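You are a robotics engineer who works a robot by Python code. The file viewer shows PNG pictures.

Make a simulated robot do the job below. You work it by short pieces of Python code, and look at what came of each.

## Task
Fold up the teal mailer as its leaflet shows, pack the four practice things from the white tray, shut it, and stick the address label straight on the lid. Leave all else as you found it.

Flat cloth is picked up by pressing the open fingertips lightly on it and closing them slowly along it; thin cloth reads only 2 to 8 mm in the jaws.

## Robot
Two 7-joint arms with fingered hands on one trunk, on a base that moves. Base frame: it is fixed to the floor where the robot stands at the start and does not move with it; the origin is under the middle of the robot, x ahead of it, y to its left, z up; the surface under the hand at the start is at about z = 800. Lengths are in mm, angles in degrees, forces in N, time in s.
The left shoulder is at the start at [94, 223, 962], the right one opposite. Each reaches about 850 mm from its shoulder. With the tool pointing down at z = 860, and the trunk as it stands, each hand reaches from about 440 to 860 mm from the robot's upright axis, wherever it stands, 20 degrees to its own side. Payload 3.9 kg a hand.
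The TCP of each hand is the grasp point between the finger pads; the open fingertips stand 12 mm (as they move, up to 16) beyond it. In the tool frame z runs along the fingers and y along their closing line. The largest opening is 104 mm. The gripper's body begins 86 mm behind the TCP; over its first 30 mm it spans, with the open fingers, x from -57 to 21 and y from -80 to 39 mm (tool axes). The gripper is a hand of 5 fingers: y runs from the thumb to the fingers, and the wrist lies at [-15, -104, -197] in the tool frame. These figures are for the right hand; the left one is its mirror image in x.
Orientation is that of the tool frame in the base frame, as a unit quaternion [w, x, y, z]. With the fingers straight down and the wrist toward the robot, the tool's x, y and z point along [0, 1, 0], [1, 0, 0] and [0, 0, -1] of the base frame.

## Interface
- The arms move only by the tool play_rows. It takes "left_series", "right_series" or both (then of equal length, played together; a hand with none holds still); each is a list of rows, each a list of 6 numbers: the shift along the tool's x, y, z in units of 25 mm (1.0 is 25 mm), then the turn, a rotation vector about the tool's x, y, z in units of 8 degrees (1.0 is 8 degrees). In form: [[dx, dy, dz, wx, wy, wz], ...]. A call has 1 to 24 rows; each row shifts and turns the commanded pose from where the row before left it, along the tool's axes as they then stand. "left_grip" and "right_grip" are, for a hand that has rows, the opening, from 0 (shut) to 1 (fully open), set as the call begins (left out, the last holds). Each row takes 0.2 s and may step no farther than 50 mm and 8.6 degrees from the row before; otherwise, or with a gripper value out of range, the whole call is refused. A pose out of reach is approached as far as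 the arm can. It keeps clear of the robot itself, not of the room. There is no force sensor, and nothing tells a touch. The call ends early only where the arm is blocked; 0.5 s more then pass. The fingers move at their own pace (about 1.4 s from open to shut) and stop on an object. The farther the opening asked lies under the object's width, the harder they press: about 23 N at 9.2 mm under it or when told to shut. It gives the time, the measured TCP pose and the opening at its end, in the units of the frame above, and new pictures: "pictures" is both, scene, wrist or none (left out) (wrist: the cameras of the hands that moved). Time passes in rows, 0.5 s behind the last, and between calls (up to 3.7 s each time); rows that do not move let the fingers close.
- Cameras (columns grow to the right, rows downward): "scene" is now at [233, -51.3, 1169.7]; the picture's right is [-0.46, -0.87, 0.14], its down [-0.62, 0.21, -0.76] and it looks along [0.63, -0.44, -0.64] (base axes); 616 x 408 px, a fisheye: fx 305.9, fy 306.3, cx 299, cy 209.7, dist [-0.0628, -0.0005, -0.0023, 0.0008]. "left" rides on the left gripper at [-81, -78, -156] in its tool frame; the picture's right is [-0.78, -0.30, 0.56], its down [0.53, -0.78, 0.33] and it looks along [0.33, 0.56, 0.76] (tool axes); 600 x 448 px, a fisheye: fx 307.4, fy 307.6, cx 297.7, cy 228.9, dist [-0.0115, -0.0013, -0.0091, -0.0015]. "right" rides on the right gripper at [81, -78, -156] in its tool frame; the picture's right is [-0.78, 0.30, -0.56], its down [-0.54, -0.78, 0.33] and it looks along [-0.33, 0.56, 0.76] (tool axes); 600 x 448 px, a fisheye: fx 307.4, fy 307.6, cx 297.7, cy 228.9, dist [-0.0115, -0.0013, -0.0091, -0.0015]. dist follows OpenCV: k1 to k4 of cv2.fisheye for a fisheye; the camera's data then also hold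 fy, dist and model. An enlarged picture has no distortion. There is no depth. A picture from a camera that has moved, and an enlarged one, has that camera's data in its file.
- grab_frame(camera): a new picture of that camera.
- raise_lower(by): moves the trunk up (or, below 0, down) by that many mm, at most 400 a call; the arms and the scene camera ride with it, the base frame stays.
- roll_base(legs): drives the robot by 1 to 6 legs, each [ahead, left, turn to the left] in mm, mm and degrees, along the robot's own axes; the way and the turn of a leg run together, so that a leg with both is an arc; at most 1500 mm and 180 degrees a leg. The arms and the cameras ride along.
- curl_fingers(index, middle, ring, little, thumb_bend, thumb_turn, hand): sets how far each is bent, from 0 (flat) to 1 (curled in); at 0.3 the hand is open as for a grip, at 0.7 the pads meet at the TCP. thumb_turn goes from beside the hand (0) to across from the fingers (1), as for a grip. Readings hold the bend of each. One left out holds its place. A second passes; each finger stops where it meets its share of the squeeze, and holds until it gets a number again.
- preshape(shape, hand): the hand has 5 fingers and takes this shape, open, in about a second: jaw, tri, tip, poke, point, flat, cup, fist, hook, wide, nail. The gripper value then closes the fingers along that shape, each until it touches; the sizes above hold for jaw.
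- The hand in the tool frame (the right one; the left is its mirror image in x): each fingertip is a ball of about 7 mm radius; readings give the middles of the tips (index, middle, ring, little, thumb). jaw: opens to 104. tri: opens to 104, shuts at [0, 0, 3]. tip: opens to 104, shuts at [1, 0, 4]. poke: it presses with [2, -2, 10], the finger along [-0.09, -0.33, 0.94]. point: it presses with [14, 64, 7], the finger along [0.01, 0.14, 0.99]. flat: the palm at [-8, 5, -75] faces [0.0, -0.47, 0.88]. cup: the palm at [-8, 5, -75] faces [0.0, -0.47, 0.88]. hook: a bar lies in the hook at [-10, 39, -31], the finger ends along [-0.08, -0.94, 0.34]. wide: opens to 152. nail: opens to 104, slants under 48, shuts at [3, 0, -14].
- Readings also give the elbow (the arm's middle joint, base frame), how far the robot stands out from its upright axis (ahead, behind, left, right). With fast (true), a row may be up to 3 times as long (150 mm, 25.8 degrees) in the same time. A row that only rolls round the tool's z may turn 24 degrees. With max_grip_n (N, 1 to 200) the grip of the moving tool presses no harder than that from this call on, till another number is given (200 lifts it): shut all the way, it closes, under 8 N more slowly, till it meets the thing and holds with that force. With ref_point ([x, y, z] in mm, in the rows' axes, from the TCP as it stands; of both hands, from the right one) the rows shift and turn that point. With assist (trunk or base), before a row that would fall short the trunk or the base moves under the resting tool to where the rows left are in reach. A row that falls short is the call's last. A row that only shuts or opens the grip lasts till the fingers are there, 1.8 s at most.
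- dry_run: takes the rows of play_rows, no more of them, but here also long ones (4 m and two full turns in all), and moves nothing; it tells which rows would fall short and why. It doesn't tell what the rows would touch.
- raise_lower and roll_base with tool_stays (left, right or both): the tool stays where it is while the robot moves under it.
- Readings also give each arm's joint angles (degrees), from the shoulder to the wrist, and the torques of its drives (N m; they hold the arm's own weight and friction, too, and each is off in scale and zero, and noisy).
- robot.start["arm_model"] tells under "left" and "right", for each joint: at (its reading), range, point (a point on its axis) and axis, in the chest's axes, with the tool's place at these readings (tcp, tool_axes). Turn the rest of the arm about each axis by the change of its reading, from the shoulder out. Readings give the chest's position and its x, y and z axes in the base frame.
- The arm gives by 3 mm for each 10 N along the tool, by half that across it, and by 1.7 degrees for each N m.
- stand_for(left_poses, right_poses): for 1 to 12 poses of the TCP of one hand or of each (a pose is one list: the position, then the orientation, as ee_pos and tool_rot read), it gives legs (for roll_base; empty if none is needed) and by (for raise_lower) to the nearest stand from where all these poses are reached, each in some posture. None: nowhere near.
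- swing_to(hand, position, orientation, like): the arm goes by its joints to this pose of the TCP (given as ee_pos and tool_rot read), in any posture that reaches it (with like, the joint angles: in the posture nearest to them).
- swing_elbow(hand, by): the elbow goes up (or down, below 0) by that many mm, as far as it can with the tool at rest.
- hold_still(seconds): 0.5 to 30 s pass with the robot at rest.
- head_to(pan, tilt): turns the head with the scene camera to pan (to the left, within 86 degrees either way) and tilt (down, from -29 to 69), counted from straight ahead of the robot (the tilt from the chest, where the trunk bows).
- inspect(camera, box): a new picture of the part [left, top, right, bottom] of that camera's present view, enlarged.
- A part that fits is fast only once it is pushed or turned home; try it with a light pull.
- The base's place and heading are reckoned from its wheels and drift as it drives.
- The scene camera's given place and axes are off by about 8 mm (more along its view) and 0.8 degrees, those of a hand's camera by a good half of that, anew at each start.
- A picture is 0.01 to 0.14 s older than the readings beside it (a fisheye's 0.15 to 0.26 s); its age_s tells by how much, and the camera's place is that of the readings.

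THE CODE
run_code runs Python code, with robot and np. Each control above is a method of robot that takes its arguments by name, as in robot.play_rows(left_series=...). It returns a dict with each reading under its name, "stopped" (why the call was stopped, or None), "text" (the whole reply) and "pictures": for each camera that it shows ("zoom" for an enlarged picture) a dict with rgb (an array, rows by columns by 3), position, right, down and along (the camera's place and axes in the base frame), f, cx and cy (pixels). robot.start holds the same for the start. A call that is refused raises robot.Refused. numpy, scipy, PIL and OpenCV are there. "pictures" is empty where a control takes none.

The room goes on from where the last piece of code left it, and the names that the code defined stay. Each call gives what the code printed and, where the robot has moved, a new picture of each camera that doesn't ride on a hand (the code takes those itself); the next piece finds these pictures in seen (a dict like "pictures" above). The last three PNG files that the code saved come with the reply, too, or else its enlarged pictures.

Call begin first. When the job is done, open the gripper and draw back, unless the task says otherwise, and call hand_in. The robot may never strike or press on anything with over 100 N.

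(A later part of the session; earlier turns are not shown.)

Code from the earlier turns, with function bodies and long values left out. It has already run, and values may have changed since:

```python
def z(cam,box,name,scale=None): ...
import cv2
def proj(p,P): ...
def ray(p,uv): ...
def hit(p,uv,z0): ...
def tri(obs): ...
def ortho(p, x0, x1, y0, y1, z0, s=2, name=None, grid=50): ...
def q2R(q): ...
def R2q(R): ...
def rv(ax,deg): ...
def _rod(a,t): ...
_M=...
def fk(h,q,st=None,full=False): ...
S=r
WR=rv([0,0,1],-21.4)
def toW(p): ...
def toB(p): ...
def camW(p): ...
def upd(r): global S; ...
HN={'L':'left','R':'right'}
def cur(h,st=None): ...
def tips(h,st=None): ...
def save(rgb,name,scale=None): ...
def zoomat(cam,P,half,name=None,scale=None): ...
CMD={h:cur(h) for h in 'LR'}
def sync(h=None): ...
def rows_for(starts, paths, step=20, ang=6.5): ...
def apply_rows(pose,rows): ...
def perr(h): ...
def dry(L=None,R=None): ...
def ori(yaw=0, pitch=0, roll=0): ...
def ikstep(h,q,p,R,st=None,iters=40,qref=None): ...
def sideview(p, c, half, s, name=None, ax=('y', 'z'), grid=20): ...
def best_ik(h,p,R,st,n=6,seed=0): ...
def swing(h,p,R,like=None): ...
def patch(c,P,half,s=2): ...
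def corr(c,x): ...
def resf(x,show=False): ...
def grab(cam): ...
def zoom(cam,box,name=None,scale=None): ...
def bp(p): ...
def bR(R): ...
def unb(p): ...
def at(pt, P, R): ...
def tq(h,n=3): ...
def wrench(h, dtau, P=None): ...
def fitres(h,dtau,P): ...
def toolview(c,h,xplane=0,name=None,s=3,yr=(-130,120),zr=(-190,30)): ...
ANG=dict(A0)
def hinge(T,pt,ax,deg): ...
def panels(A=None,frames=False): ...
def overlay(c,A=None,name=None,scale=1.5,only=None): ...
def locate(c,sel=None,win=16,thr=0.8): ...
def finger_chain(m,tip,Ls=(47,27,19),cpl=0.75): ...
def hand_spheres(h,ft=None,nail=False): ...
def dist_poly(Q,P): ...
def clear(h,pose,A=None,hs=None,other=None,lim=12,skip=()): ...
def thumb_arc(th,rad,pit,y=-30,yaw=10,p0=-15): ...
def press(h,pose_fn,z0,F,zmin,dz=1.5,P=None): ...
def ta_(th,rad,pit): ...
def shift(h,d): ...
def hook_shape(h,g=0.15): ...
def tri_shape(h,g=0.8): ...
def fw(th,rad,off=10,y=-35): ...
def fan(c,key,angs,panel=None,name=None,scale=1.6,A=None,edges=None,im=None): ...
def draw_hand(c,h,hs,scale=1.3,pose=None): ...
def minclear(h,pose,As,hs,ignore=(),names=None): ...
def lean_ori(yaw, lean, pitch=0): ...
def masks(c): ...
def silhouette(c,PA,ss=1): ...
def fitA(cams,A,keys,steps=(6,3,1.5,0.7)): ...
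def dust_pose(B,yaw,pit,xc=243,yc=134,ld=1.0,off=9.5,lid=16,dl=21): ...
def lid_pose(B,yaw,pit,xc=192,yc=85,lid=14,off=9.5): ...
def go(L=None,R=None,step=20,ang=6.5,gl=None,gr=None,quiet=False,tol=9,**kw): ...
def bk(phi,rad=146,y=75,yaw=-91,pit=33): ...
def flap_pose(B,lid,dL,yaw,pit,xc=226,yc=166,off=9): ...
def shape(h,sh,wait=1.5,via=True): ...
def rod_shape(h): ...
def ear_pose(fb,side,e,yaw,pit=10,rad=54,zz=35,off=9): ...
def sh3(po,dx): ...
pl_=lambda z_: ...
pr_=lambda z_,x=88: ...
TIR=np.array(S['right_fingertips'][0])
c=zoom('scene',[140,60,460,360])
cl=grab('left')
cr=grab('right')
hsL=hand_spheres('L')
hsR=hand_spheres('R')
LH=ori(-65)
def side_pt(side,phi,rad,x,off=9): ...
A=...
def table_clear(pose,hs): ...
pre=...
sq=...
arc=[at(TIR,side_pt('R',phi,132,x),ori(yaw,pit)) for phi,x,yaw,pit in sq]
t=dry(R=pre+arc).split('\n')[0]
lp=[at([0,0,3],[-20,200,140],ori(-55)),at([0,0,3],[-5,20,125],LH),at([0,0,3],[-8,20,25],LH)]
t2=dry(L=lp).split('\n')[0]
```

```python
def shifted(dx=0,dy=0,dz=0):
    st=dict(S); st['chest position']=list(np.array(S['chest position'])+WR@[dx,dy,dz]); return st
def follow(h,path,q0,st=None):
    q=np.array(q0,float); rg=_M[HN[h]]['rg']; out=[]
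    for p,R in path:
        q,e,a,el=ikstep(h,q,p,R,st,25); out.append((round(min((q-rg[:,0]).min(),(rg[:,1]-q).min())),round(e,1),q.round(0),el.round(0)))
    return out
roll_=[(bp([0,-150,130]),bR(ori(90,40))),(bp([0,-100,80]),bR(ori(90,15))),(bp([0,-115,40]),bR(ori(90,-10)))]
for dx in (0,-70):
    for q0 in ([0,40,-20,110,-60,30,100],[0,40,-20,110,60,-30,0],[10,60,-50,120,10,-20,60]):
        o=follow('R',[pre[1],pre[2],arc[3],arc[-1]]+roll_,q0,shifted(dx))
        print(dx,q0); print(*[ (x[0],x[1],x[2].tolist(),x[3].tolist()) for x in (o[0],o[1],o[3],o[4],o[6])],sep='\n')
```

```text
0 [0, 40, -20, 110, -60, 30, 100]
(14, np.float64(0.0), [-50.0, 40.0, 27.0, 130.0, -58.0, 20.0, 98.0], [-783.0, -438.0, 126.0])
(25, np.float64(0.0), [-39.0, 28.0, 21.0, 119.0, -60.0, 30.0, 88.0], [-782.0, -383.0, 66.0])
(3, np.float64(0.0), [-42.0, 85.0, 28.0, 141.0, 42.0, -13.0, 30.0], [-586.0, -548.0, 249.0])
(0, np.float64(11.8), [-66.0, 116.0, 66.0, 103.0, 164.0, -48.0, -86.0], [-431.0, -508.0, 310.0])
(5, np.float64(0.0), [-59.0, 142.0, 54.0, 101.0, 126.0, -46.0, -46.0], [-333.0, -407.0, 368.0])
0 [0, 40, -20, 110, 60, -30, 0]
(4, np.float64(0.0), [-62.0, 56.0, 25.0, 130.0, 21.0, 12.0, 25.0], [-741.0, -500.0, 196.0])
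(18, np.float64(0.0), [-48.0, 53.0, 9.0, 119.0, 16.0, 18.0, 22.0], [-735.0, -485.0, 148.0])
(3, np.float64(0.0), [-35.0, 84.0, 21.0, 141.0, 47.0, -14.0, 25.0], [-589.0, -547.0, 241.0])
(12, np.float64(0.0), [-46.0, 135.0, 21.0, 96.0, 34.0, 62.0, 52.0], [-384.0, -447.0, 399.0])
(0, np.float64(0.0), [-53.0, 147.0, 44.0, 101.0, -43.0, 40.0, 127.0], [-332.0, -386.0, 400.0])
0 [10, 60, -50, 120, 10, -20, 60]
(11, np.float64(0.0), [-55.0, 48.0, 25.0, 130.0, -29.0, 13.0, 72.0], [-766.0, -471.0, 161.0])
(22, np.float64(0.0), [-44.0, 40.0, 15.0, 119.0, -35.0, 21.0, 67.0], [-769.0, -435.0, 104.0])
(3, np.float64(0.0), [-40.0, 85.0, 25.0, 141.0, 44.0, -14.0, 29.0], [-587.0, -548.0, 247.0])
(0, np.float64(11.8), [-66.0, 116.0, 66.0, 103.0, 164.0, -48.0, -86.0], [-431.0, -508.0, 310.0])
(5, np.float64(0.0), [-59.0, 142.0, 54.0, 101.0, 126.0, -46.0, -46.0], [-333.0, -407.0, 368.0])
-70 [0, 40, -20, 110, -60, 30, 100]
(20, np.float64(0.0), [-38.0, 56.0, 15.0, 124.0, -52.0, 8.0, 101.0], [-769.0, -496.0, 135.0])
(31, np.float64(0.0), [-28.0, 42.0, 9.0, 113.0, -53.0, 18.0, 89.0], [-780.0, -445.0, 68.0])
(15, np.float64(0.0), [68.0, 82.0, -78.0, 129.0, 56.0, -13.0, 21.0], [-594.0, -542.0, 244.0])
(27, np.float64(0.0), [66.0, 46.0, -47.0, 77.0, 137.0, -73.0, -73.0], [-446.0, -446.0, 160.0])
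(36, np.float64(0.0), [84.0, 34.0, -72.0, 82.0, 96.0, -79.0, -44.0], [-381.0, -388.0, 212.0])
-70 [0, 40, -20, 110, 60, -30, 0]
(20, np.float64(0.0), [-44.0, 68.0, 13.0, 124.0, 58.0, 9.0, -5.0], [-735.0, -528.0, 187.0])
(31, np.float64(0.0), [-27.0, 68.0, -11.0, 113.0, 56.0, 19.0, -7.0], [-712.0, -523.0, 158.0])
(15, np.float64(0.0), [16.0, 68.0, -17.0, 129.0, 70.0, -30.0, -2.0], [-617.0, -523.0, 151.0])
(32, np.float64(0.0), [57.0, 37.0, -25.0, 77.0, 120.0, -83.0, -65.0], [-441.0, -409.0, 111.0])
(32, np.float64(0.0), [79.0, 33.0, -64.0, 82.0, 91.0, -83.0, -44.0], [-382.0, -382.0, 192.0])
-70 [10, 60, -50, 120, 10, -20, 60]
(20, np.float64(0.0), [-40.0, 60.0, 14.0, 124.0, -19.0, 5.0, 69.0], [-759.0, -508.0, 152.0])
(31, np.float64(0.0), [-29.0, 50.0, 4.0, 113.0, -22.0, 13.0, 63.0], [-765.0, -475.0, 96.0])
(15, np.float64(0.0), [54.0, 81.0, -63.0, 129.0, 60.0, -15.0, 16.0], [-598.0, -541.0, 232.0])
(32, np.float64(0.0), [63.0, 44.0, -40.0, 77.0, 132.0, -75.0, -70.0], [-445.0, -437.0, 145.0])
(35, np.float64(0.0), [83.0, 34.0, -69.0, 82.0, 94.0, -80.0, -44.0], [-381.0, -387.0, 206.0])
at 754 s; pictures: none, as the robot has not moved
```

```python
upd(robot.roll_base(legs=[[-70,0,0]])); sync(); print(toW(S['chest position']),cur('R')[0])
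upd(robot.swing_elbow(hand='right',by=100)); sync('R'); print(S['right_joint angles'])
p_=at(TIR,[-110,-290,110],ori(35,20)); print(p_[0])
q,e,a_,el=ikstep('R',[20,80,-25,125,60,-20,0],*p_,iters=12); print(q,e,el)
swing('R',p_[0],p_[1],like=q)
c=zoom('scene',[160,60,440,330]); cl=grab('left'); cr=grab('right')
A=fitA([c,cl,cr],{},['x','y','yaw']); overlay(c,A,'a.png')
pre=[at(TIR,[-100,-255,40],ori(30,38)),at(TIR,[-100,-253,-17],ori(30,40)),at(TIR,[-58,-253,-17],ori(30,40))]
arc=[at(TIR,side_pt('R',phi,132,x),ori(yaw,pit)) for phi,x,yaw,pit in sq]
print(dry(R=pre+arc).split('\n')[0]); print([table_clear(p,hsR)[0] for p in pre+arc])
lp=[at([0,0,3],[-20,200,140],ori(-55)),at([0,0,3],[-5,20,125],LH),at([0,0,3],[-8,20,25],LH)]
print(dry(L=lp).split('\n')[0])
```

```text
[-696.6   -0.8  277.1] [-354.3 -333.7  114.8]
[88.4, 99.8, -74.0, 129.1, 104.8, -58.4, -15.7]
[-344.1 -348.2   53.7]
[ 21.8 118.1 -53.4 129.8  52.7  14.5  31.2] 1.3923737144427707e-13 [-678.5 -518.2  416.7]
R [-344.7 -348.7   54.1] [ 22. 118. -54. 130.  54.  14.  30.]
{} [-165.6   -6.2] -1.2 cost 8154
every row is in reach
[np.float64(60.0), np.float64(47.1), np.float64(5.1), np.float64(5.1), np.float64(11.6), np.float64(31.3), np.float64(43.8), np.float64(62.4), np.float64(81.4), np.float64(93.9), np.float64(97.3)]
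every row is in reach
at 761 s; pictures: scene, a.png
```

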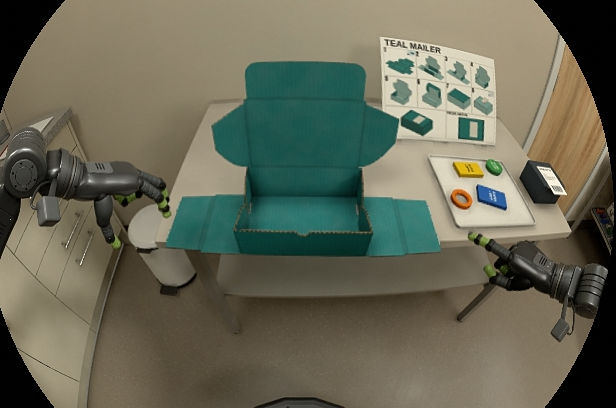

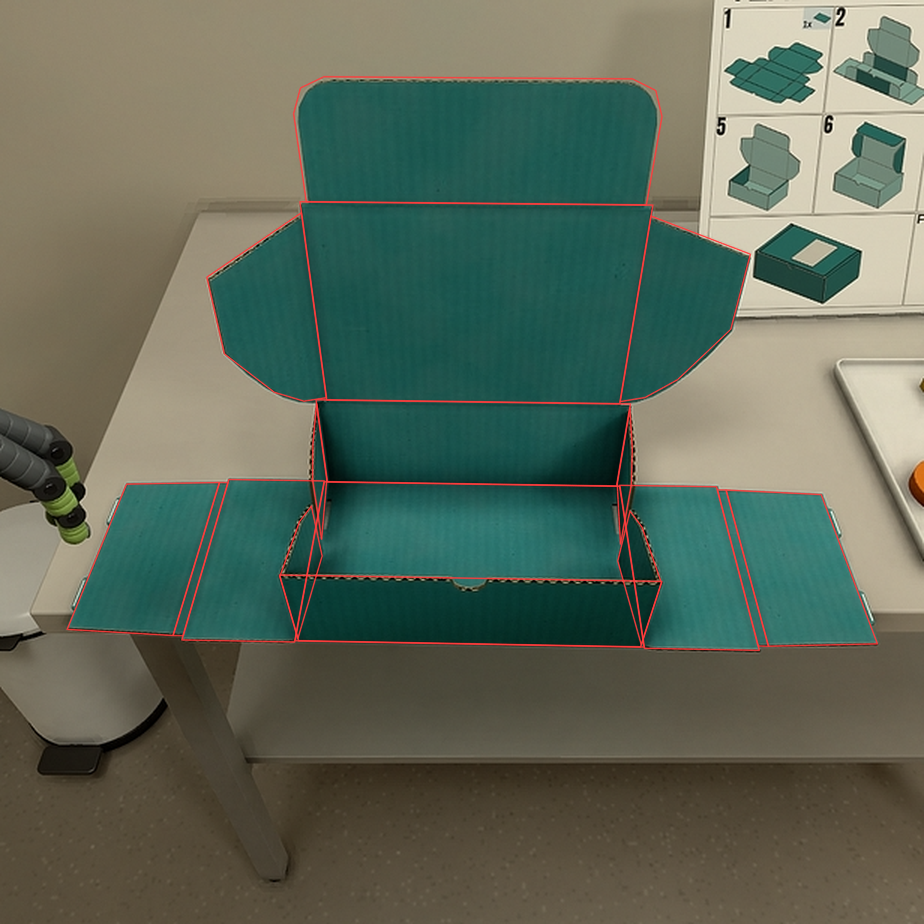

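```python
go(L=lp); go(L=at([0,0,3],[-8,20,2],LH),step=4,tol=20)
go(R=pre[:2]); go(R=pre[2],step=8)
i1=zoomat('right',tips('R')[0],100)['rgb']
go(R=arc[:6],step=8)
c=zoom('scene',[230,110,450,300]); cr=grab('right'); cl=grab('left')
A=fitA([c,cl,cr],dict(SR=58,TR=9,IR=9),['SR','TR','x','y','yaw'])
save(np.hstack([cv2.resize(i1,(924,924)),overlay(c,A)]),'a.png'); save(np.hstack([overlay(cl,A),overlay(cr,A)]),'b.png')
```

```text
L at [-170.7   15.5   27.7] err [ 2.5  1.5 -0.3] [0.2 0.2 0. ] q [ 71.  24. -59.  91.  72. -72. -11.] gap 80.7
L at [-170.    12.5   13.2] err [ 3.2 -1.5  8.2] [-0.4 -0.5  0.2] q [ 70.  24. -59.  90.  70. -70. -12.] gap 79.9
R at [-316.4 -295.   -97.4] err [-1.   0.2  0.4] [-0.1  0.2  0.3] q [ 47.  83. -99. 114.  84.  40. -23.] gap 50.8
R at [-272.6 -297.1  -98.3] err [ 0.8 -1.1 -0.5] [0.2 0.1 0.1] q [ 50.  80. -96. 109.  84.  35. -20.] gap 50.8
R at [-260.7 -242.5   45.5] err [-0.7 -0.9  0.2] [-0.1 -0.1 -0.2] q [ -7.  77.  -1. 128.  74. -15.  -4.] gap 54.8
{'SR': 58.0, 'TR': 4.5} [-165.6   -6.2] -1.2 cost 11244
at 779 s; pictures: scene, a.png, b.png
```

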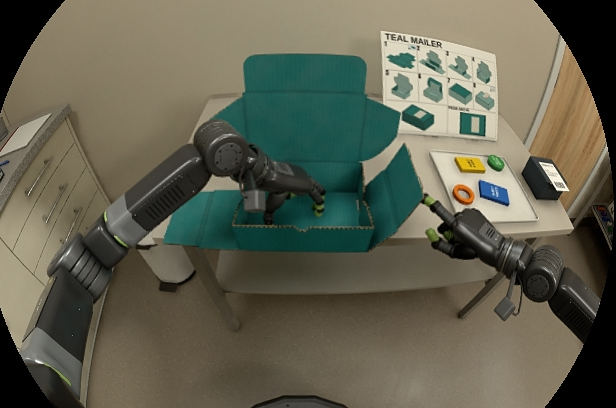

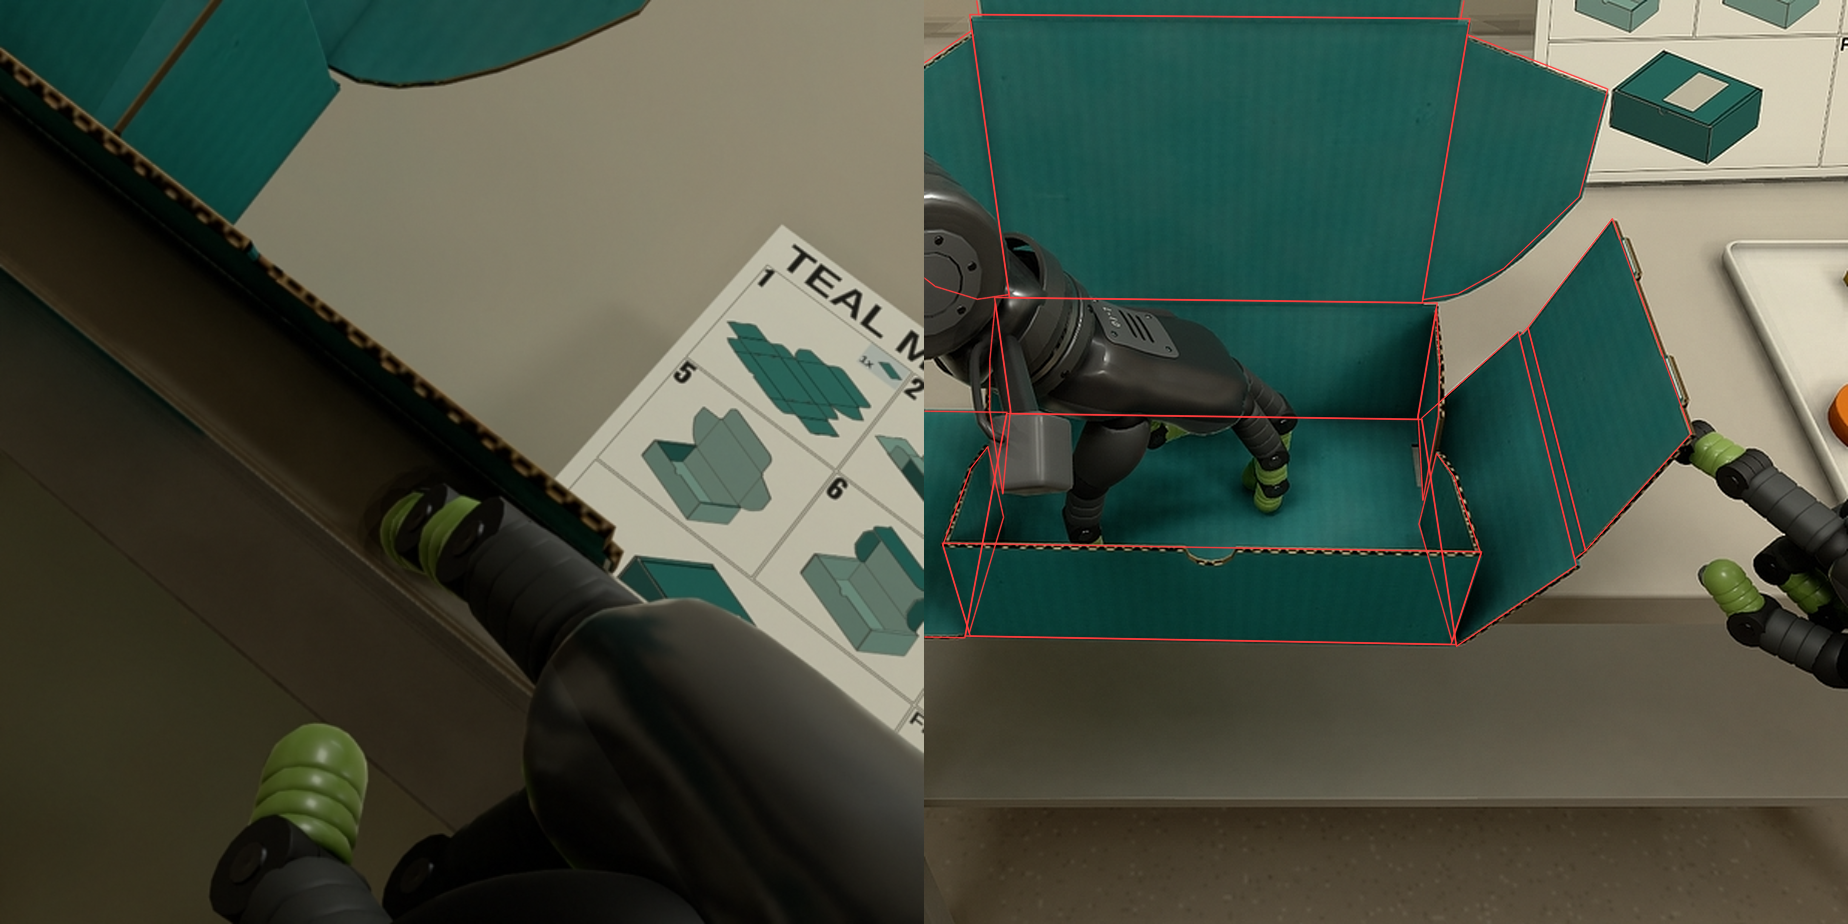

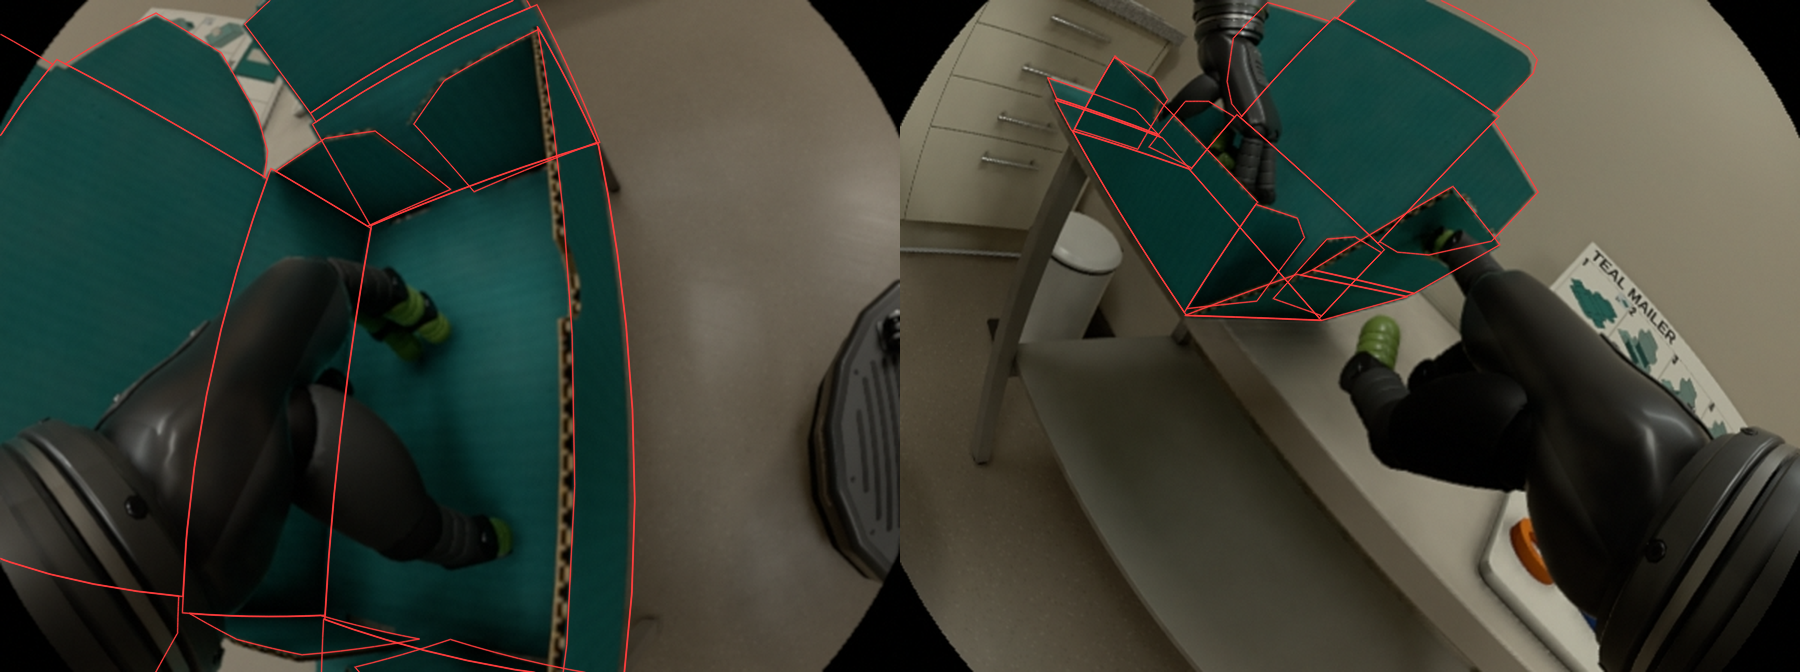

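```python
go(R=arc[6:]+[at(TIR,side_pt('R',94,132,-45),ori(45,30))],step=8)
c=zoom('scene',[230,110,450,300]); A=fitA([c,grab('left'),grab('right')],dict(SR=88,TR=9,IR=9),['SR','TR']); i1=overlay(c,A)
go(R=[at(TIR,side_pt('R',p,132,-45),ori(45,30)) for p in (80,65,50,42)]+[at(TIR,[-60,-270,130],ori(55,25))],step=10)
go(L=[shift('L',[0,0,22])],step=8); go(L=[CMD['L']]*3,gl=0.55,quiet=True); go(L=at([0,0,3],[-8,50,22],LH)); go(L=at([0,0,3],[-8,50,4],LH),step=4,tol=20)
go(R=(bp([-15,-270,190]),bR(ori(80,25))))
upd(robot.preshape(shape='jaw',hand='right')); upd(robot.hold_still(seconds=2))
JT={}
for g in (0.0,0.25,0.5,0.75,1.0):
    go(R=[CMD['R']]*6,gr=g,quiet=True); JT[g]=np.array(S['right_fingertips']); print(g,S['right_fingertips'],S['right_finger_gap'])
c=zoom('scene',[230,110,450,300]); A=fitA([c,grab('left'),grab('right')],dict(SR=55,TR=0,IR=0),['SR','TR','x','y','yaw'])
save(np.hstack([i1,overlay(c,A)]),'a.png')
```

```text
R at [-255.3 -182.2   63.6] err [ 0.4  0.7 -0.6] [ 0.2  0.  -0.2] q [ 18.  65. -16. 130.  67. -34.   1.] gap 56.6
{'SR': 90.3, 'TR': 5.3} [-165.6   -6.2] -1.2 cost 12141
R at [-266.5 -343.8   66.3] err [ 0.1 -0.2 -0.5] [ 0.4 -0.1  0. ] q [-10.  74.  18. 107. 124. -51. -58.] gap 50.7
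L at [-170.7   14.1   26.6] err [ 2.5  0.1 -0.4] [-0.   0.1  0. ] q [ 72.  25. -59.  91.  72. -71. -10.] gap 83.2
L at [-169.8   43.9   23.4] err [ 2.7 -0.1 -1.6] [-0.   0.1  0. ] q [ 70.  29. -58.  92.  74. -72. -13.] gap 56.7
L at [-169.2   43.5   14.8] err [ 3.3 -0.6  7.8] [-0.  0.  0.] q [ 69.  28. -58.  92.  73. -70. -14.] gap 56.6
R at [-185.3 -275.3  189. ] err [ 0.9  0.5 -1. ] [0.3 0.1 0.2] q [ 66.  53. -26.  80. 118. -89. -53.] gap 50.7
0.0 [[6.9, 2.9, 4.8], [-11.8, 0.3, 3.6], [-27.0, 4.9, 0.2], [-42.9, 36.2, -12.7], [-0.8, 0.1, 0.9]] 0.0
0.25 [[6.3, 20.0, 3.6], [-10.3, 20.0, 4.3], [-27.4, 20.2, 0.0], [-42.2, 22.8, -12.7], [0.2, -21.1, 3.2]] 25.5
0.5 [[5.5, 33.1, 4.3], [-11.2, 33.4, 4.0], [-27.4, 33.6, -0.1], [-41.6, 35.7, -11.8], [0.1, -33.3, 2.0]] 51.2
0.75 [[5.5, 46.8, 3.5], [-11.5, 46.2, 3.9], [-28.5, 46.5, -0.1], [-42.7, 47.0, -14.1], [-0.1, -47.0, 2.9]] 78.0
1.0 [[6.2, 55.6, 3.4], [-10.8, 58.7, 4.1], [-28.2, 59.0, 1.6], [-43.4, 57.4, -19.1], [-0.1, -58.8, 1.4]] 97.4
{'SR': 58.0, 'TR': 3.3} [-164.1   -6.9] -1.2 cost 12913
at 811 s; pictures: scene, a.png
```

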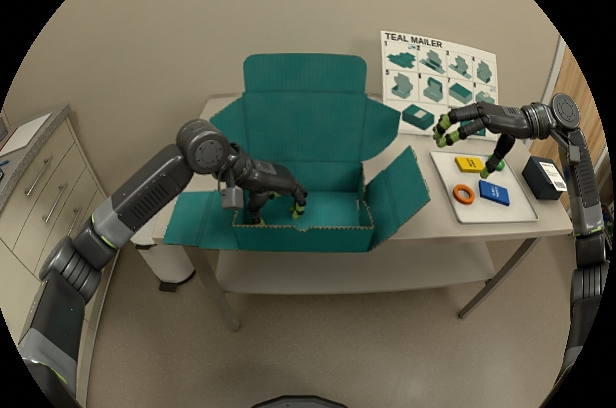

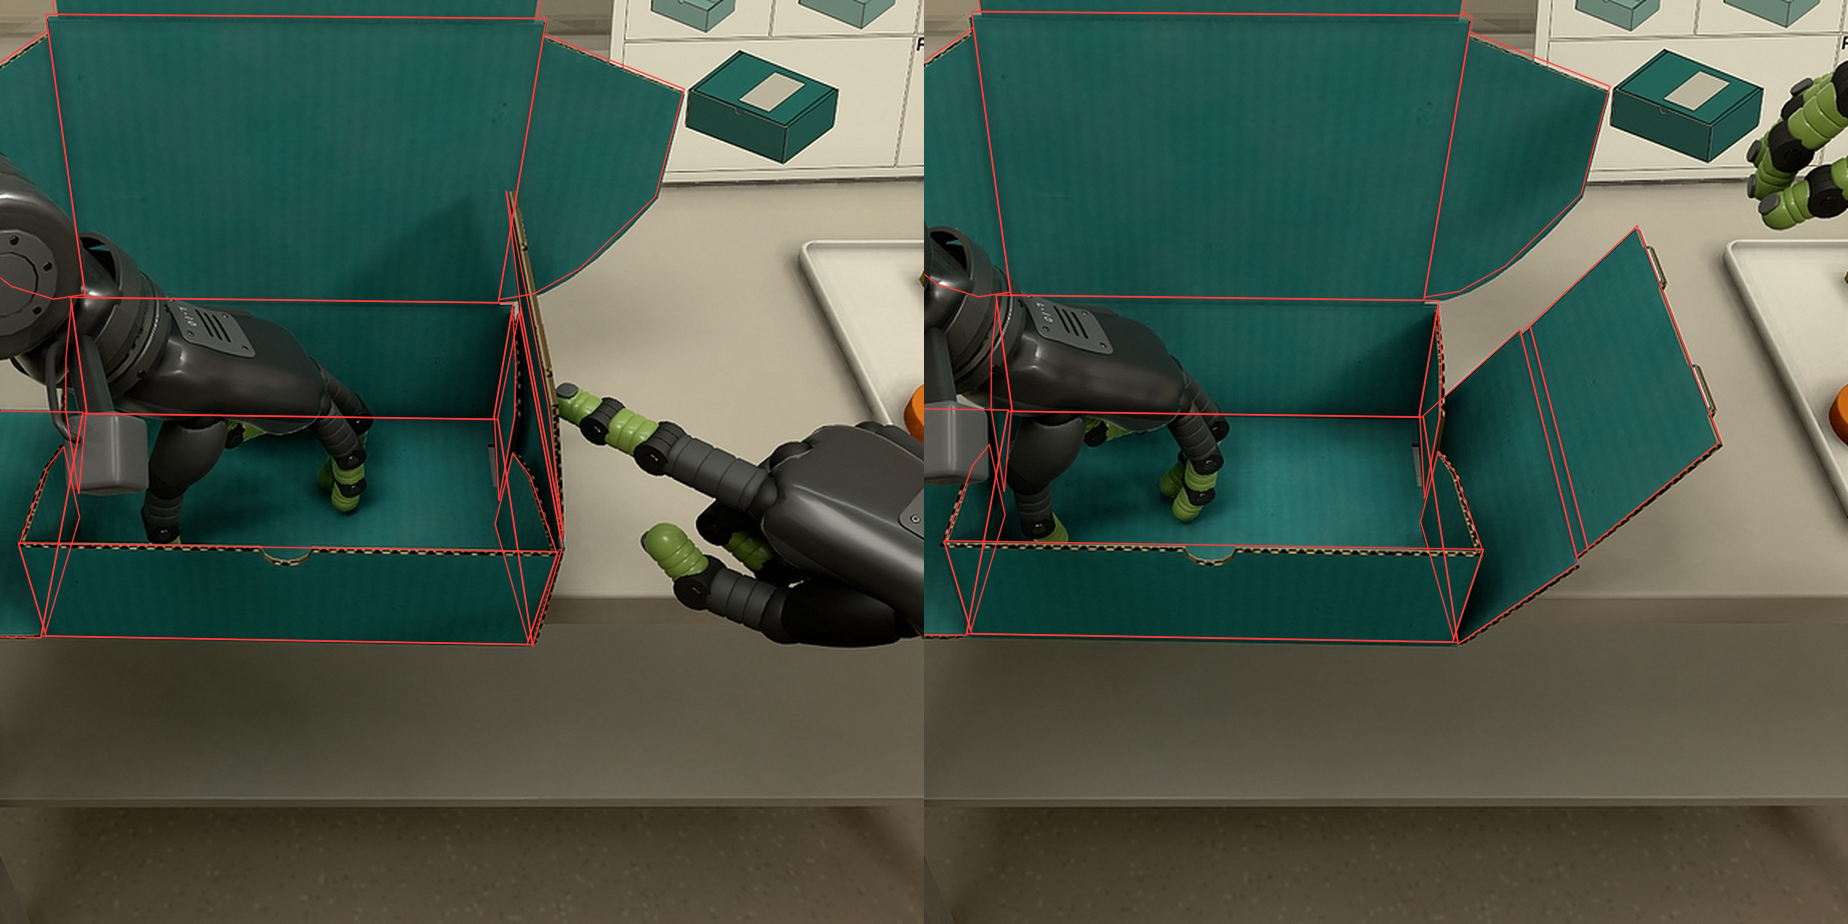

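```python
ANG.update(SR=58,TR=2,IR=2)
def jaw_ft(g,h='R'):
    y=7+52*g; ft=np.array([[6,y,4],[-11,y,4],[-27.5,y+0.5,0],[-42.3,y+2.5,-12.5-6*max(0,g-0.6)/0.4],[0,-y-1,2.5]])
    return ft if h=='R' else ft*[-1,1,1]
def roll_pose(h,Sd,phi,pit,g,r=55,off=9,x=0,ds=0,dz=0):
    sy=1 if h=='L' else -1; A={'S'+h:Sd,'T'+h:phi/2,'I'+h:phi/2}
    T=panels(A,True)['I'+h]; P=(T@[x,sy*(206+r),1.5-off,1])[:3]+[0,-sy*ds,dz]
    ft=jaw_ft(g,h); return at(ft[1],P,ori(-sy*90,pit)),A,g
plan=[(50,4,40,1),(62,6,42,1),(76,12,44,1),(90,20,44,1),(90,40,40,1),(90,60,33,0.9),(90,75,28,0.78),(90,90,22,0.62),(90,105,13,0.56),(90,120,5,0.51),(90,132,-1,0.46),(90,144,-6,0.39),(90,156,-9,0.31),(90,168,-10,0.21),(90,180,-10,0.11)]
hsL=hand_spheres('L')
for s in plan:
    po,A,g=roll_pose('R',*s); hs=hand_spheres('R',jaw_ft(g)); th=unb(po[0]+po[1]@jaw_ft(g)[4]); fi=unb(po[0]+po[1]@jaw_ft(g)[1])
    print(s,'f',fi[1:],'th',th[1:],[x for x in clear('R',po,A,hs,(hsL,CMD['L']),lim=5)][:5],minclear('L',CMD['L'],[A],hsL,names=('IR',))[0])
print(dry(R=[roll_pose('R',*s)[0] for s in plan]).split('\n')[0])
```

```text
(50, 4, 40, 1) f [-214.9  106.4] th [-307.   31.] [(-3, 'middle2', 'IR'), (-3, 'middle3', 'IR'), (-3, 'ring2', 'IR'), (-3, 'ring3', 'IR'), (0, 'index3', 'IR')] 171.2
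(62, 6, 42, 1) f [-189.3  124.8] th [-278.7   46.3] [(0, 'index3', 'IR'), (0, 'middle3', 'IR'), (1, 'ring3', 'IR'), (2, 'middle2', 'IR'), (3, 'ring2', 'IR')] 157.9
(76, 12, 44, 1) f [-151.4  139.3] th [-238.    57.7] [(0, 'index3', 'IR'), (0, 'middle3', 'IR'), (3, 'ring3', 'IR')] 140.2
(90, 20, 44, 1) f [-108.9  141.7] th [-195.6   60.1] [(0, 'index3', 'IR'), (0, 'middle3', 'IR'), (4, 'ring3', 'IR')] 119.7
(90, 40, 40, 1) f [-89.6 134.5] th [-181.8   59.2] [(0, 'index3', 'IR'), (0, 'middle3', 'IR'), (4, 'ring3', 'IR')] 93.9
(90, 60, 33, 0.9) f [-73.9 121.4] th [-165.8   63.5] [(0, 'index3', 'IR'), (0, 'middle3', 'IR'), (4, 'ring3', 'IR')] 68.8
(90, 75, 28, 0.78) f [-65.4 108.5] th [-151.    64.7] [(0, 'index3', 'IR'), (0, 'middle3', 'IR'), (4, 'ring3', 'IR')] 55.5
(90, 90, 22, 0.62) f [-60.6  93.9] th [-134.8   65.6] [(0, 'index3', 'IR'), (0, 'middle3', 'IR'), (4, 'ring3', 'IR'), (5, 'thumb3', 'SR')] 45.6
(90, 105, 13, 0.56) f [-59.5  78.7] th [-131.2   63.7] [(0, 'index3', 'IR'), (0, 'middle3', 'IR'), (1, 'thumb3', 'SR'), (4, 'ring3', 'IR')] 40.3
(90, 120, 5, 0.51) f [-62.3  63.8] th [-130.2   59.4] [(0, 'index3', 'IR'), (0, 'middle3', 'IR'), (0, 'thumb3', 'SR'), (4, 'ring3', 'IR')] 43.7
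(90, 132, -1, 0.46) f [-67.2  52.7] th [-130.    55.3] [(0, 'index3', 'IR'), (0, 'middle3', 'IR'), (0, 'thumb3', 'SR'), (4, 'ring3', 'IR')] 54.0
(90, 144, -6, 0.39) f [-74.2  43. ] th [-129.3   50.3] [(-1, 'thumb3', 'SR'), (0, 'index3', 'IR'), (0, 'middle3', 'IR'), (3, 'ring3', 'IR')] 66.9
(90, 156, -9, 0.31) f [-83.1  34.9] th [-129.5   43.7] [(-1, 'thumb3', 'SR'), (0, 'index3', 'IR'), (0, 'middle3', 'IR'), (3, 'ring3', 'IR')] 81.4
(90, 168, -10, 0.21) f [-93.3  28.8] th [-129.3   36.7] [(-1, 'thumb3', 'SR'), (0, 'index3', 'IR'), (0, 'middle3', 'IR'), (2, 'ring3', 'IR')] 97.0
(90, 180, -10, 0.11) f [-104.5   25. ] th [-130.3   31.1] [(-3, 'index3', 'eFR'), (-1, 'middle3', 'eFR'), (0, 'index3', 'IR'), (0, 'middle3', 'IR'), (0, 'ring3', 'eBR')] 108.2
every row is in reach
at 813 s; pictures: scene
```

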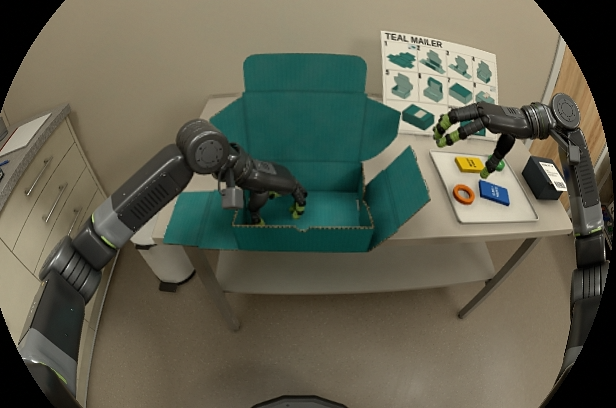

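```python
def do_roll(h,steps,step=7,**kw):
    for s in steps:
        po,A,g=roll_pose(h,*s,**kw); go(**{h:po,('gl' if h=='L' else 'gr'):g},step=step,ang=4,quiet=True,tol=6)
        t=tips(h); print(s,'f',unb(t[1])[1:],'th',unb(t[4])[1:],'gap',S[HN[h]+'_finger_gap'])
    return A
po=roll_pose('R',48,4,36,1)[0]
go(R=[(po[0]+[0,-25,35],po[1]),po])
A=do_roll('R',plan[1:8])
c=zoom('scene',[230,110,450,300]); cl=grab('left'); cr=grab('right')
overlay(c,A,'a.png'); save(np.hstack([overlay(cl,A),overlay(cr,A)]),'b.png')
```

```text
R at [-179.9 -275.1   71.2] err [ 0.8  0.1 -0.4] [ 0.2 -0.   0. ] q [ 55.  45. -25.  64. 123. -94. -79.] gap 97.4
(62, 6, 42, 1) f [-188.9  122.8] th [-278.2   46.4] gap 97.4
(76, 12, 44, 1) f [-151.8  136.3] th [-238.2   56.7] gap 97.5
(90, 20, 44, 1) f [-109.5  140.7] th [-195.3   60.7] gap 96.8
(90, 40, 40, 1) f [-89.8 134.3] th [-181.2   60.9] gap 97.9
(90, 60, 33, 0.9) f [-75.2 122. ] th [-163.9   63.8] gap 90.1
(90, 75, 28, 0.78) f [-65.6 109.7] th [-150.5   63.1] gap 80.4
(90, 90, 22, 0.62) f [-59.2  94.2] th [-128.2   67.3] gap 60.3
at 826 s; pictures: scene, a.png, b.png
```

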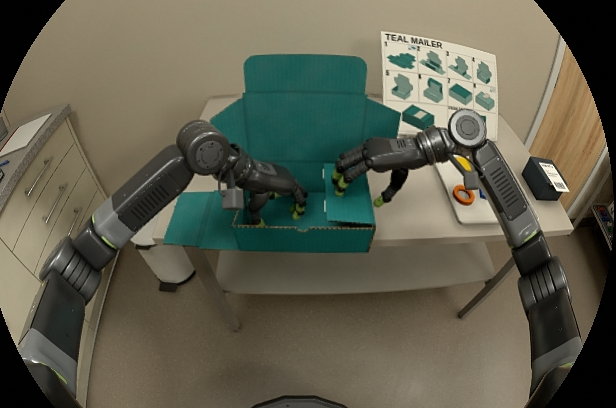

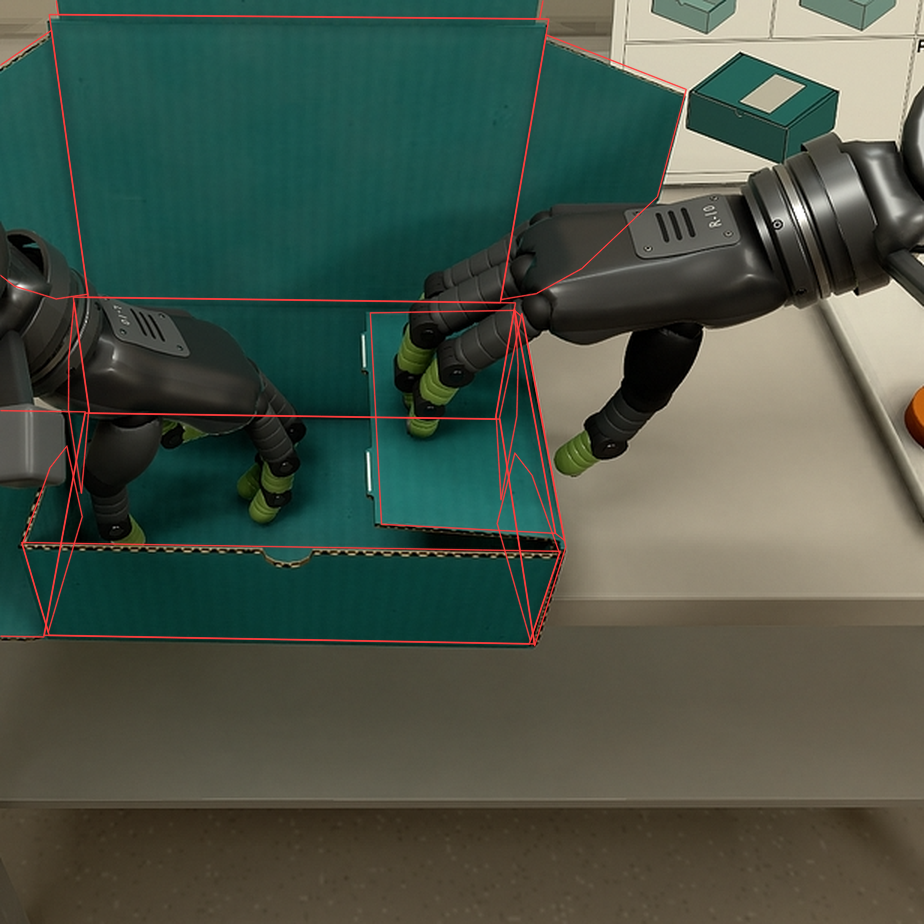

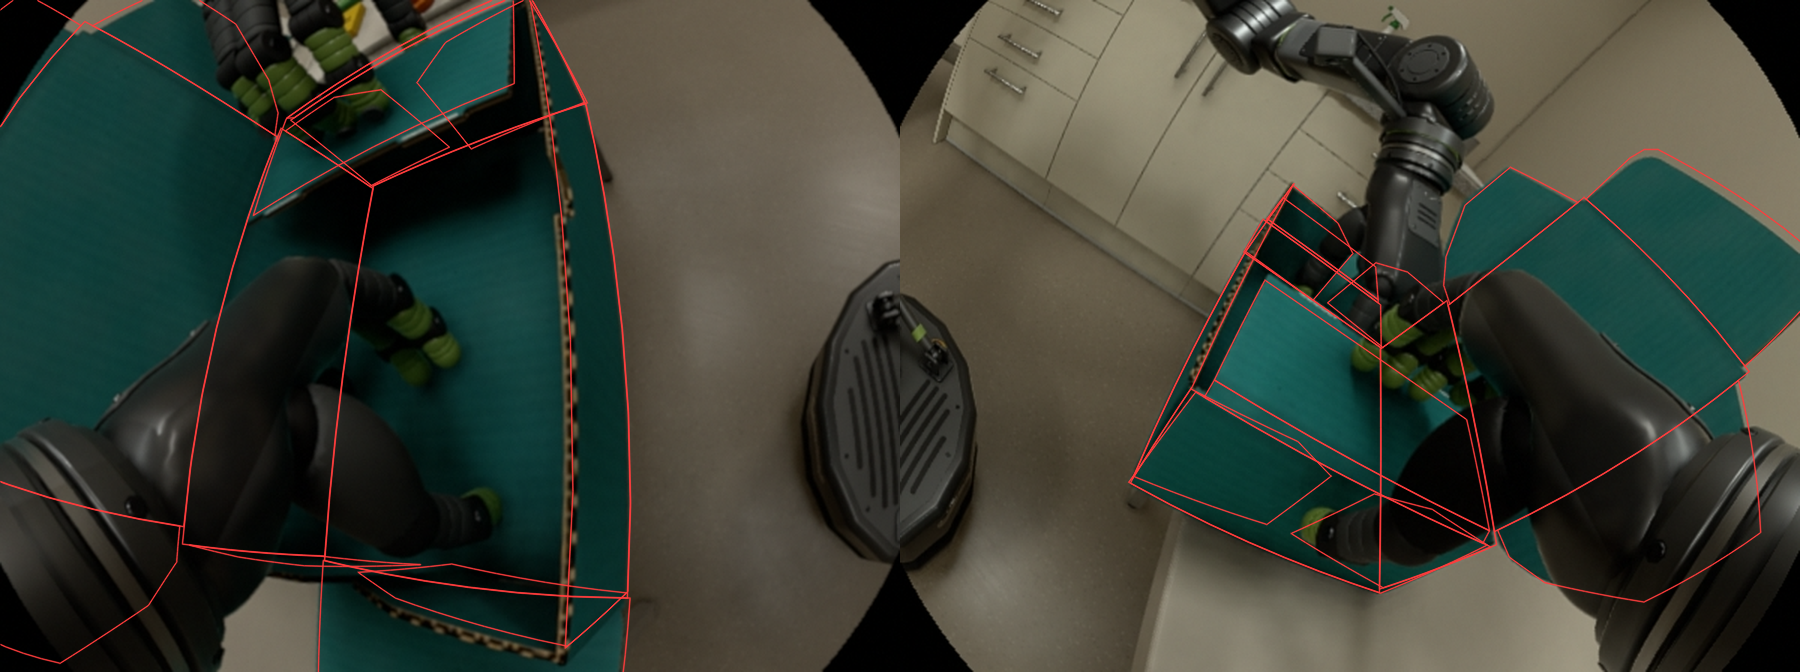

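```python
A=do_roll('R',plan[8:13],step=5)
c=zoom('scene',[290,160,420,290]); cl=grab('left'); cr=grab('right')
overlay(c,A,'a.png',only=['base','SR','TR','IR']); save(np.hstack([zoomat('left',bp([0,-100,30]),110)['rgb'],cv2.resize(cr['rgb'],(804,600))]),'b.png',1.3)
```

```text
(90, 105, 13, 0.56) f [-58.   77.1] th [-131.5   61.4] gap 59.1
(90, 120, 5, 0.51) f [-60.5  64. ] th [-128.3   58.9] gap 52.9
(90, 132, -1, 0.46) f [-64.5  53.2] th [-125.2   55.1] gap 45.6
(90, 144, -6, 0.39) f [-74.6  44.2] th [-126.5   51.5] gap 39.0
(90, 156, -9, 0.31) f [-89.   37.7] th [-125.5   44.3] gap 30.1
at 830 s; pictures: scene, a.png, b.png
```

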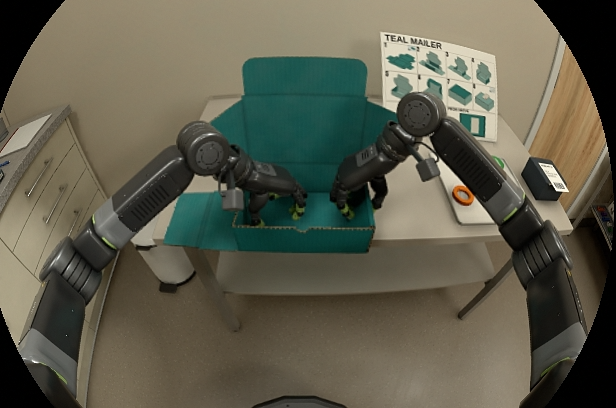

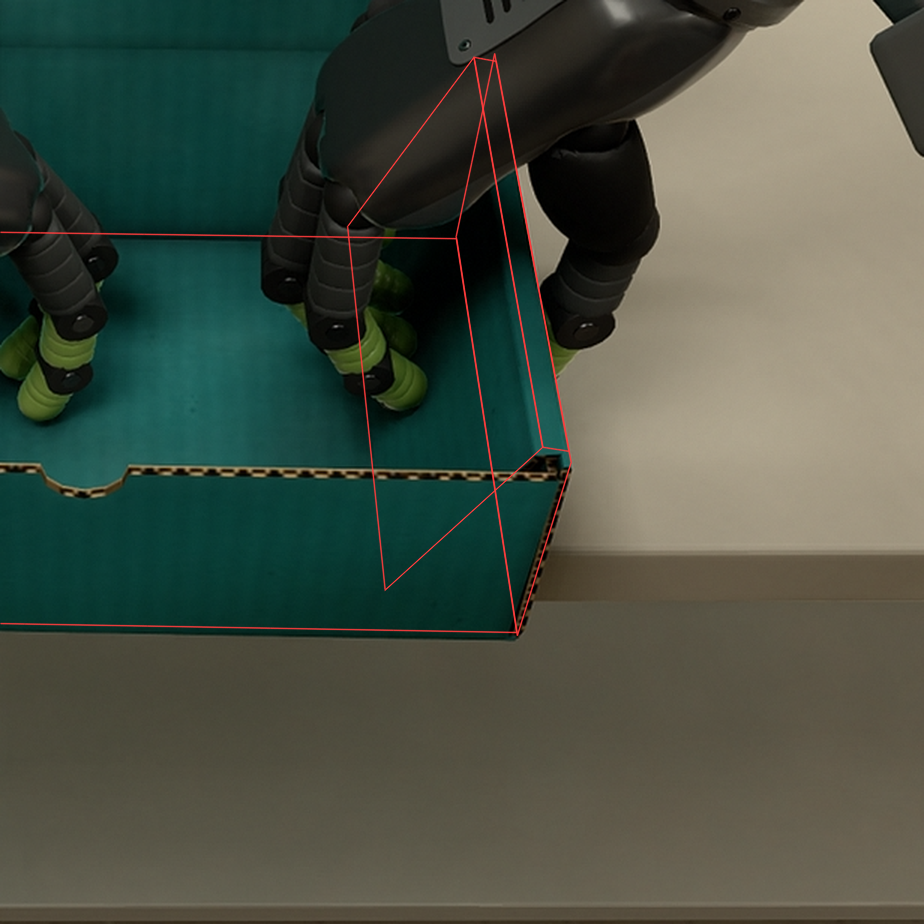

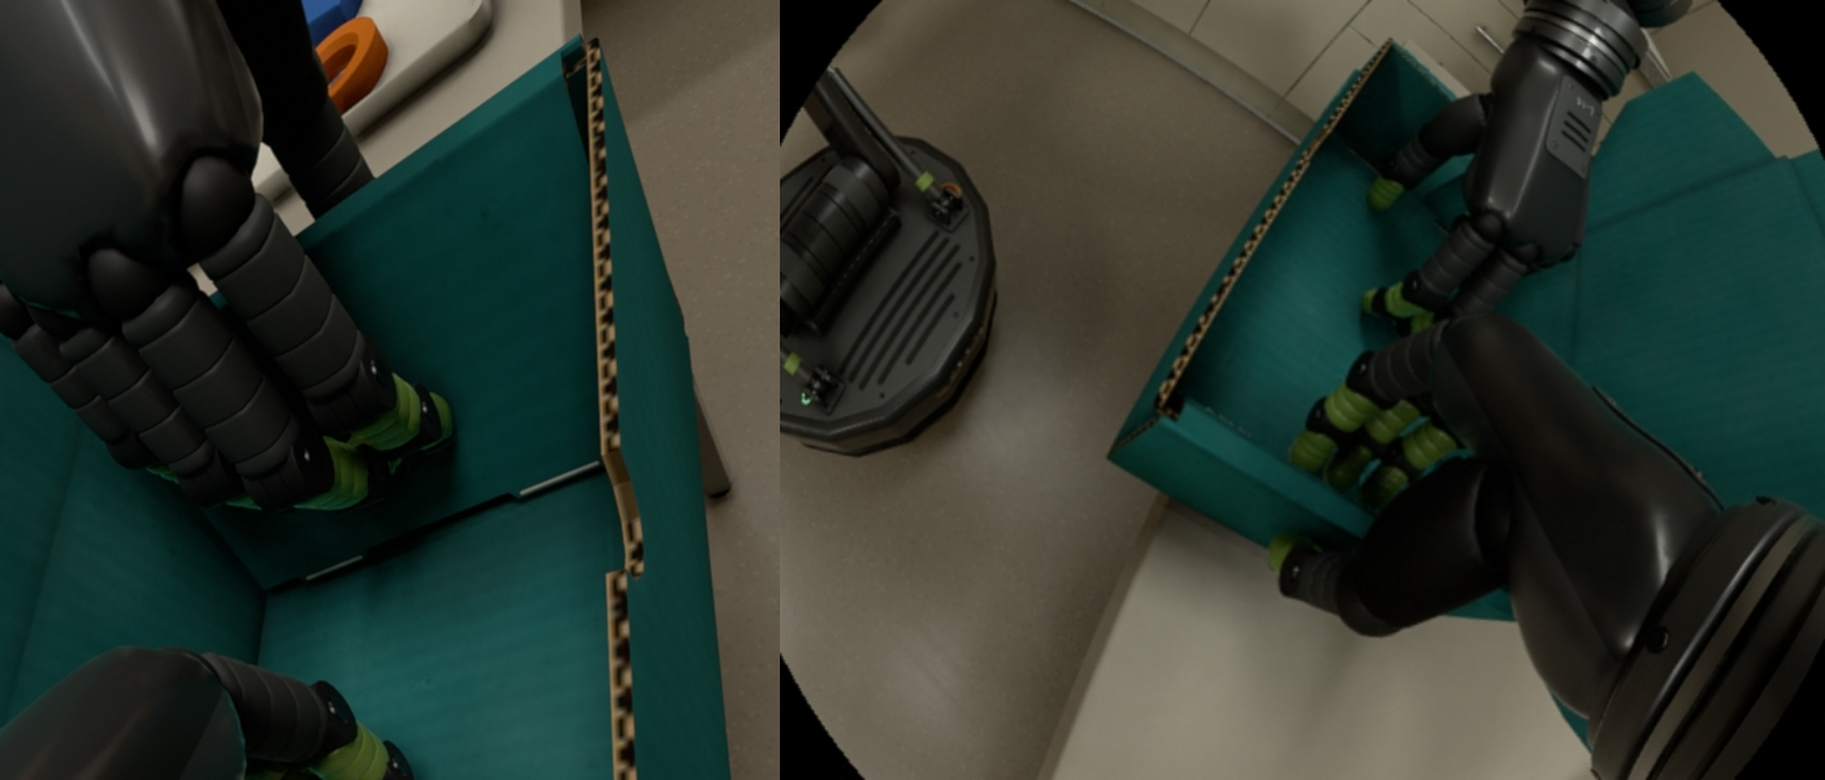

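```python
A=do_roll('R',plan[13:],step=5)
i1=zoomat('left',bp([0,-110,10]),80)['rgb']
go(R=[CMD['R']]*5,gr=0.0); print(unb(tips('R')[1]),unb(tips('R')[4]),S['right_fingertips'])
i2=zoomat('left',bp([0,-110,10]),80)['rgb']
save(np.hstack([i1,i2]),'a.png',1.4); zoom('scene',[290,160,420,290],'b.png',1.4)
```

```text
(90, 168, -10, 0.21) f [-91.   33.6] th [-126.    40.8] gap 24.7
R at [-175.8 -117.    40.5] err [1.7 6.  9.4] [ 0.8 -0.7  0.1] q [ 75.  32. -56.  85.  86. -87. -42.] gap 22.6
(90, 180, -10, 0.11) f [-92.5  34.2] th [-126.9   41.4] gap 22.6
R at [-175.9 -117.3   40.4] err [1.6 5.7 9.3] [ 0.7 -0.6  0.1] q [ 75.  32. -56.  85.  86. -87. -42.] gap 22.7
[  2.3 -92.8  34.1] [  -9.6 -127.2   41.3] [[6.2, 17.2, 2.9], [-11.8, 18.6, 3.5], [-26.8, 17.6, 0.5], [-42.6, 17.3, -11.9], [0.1, -16.5, 1.8]]
at 833 s; pictures: scene, a.png, b.png
```

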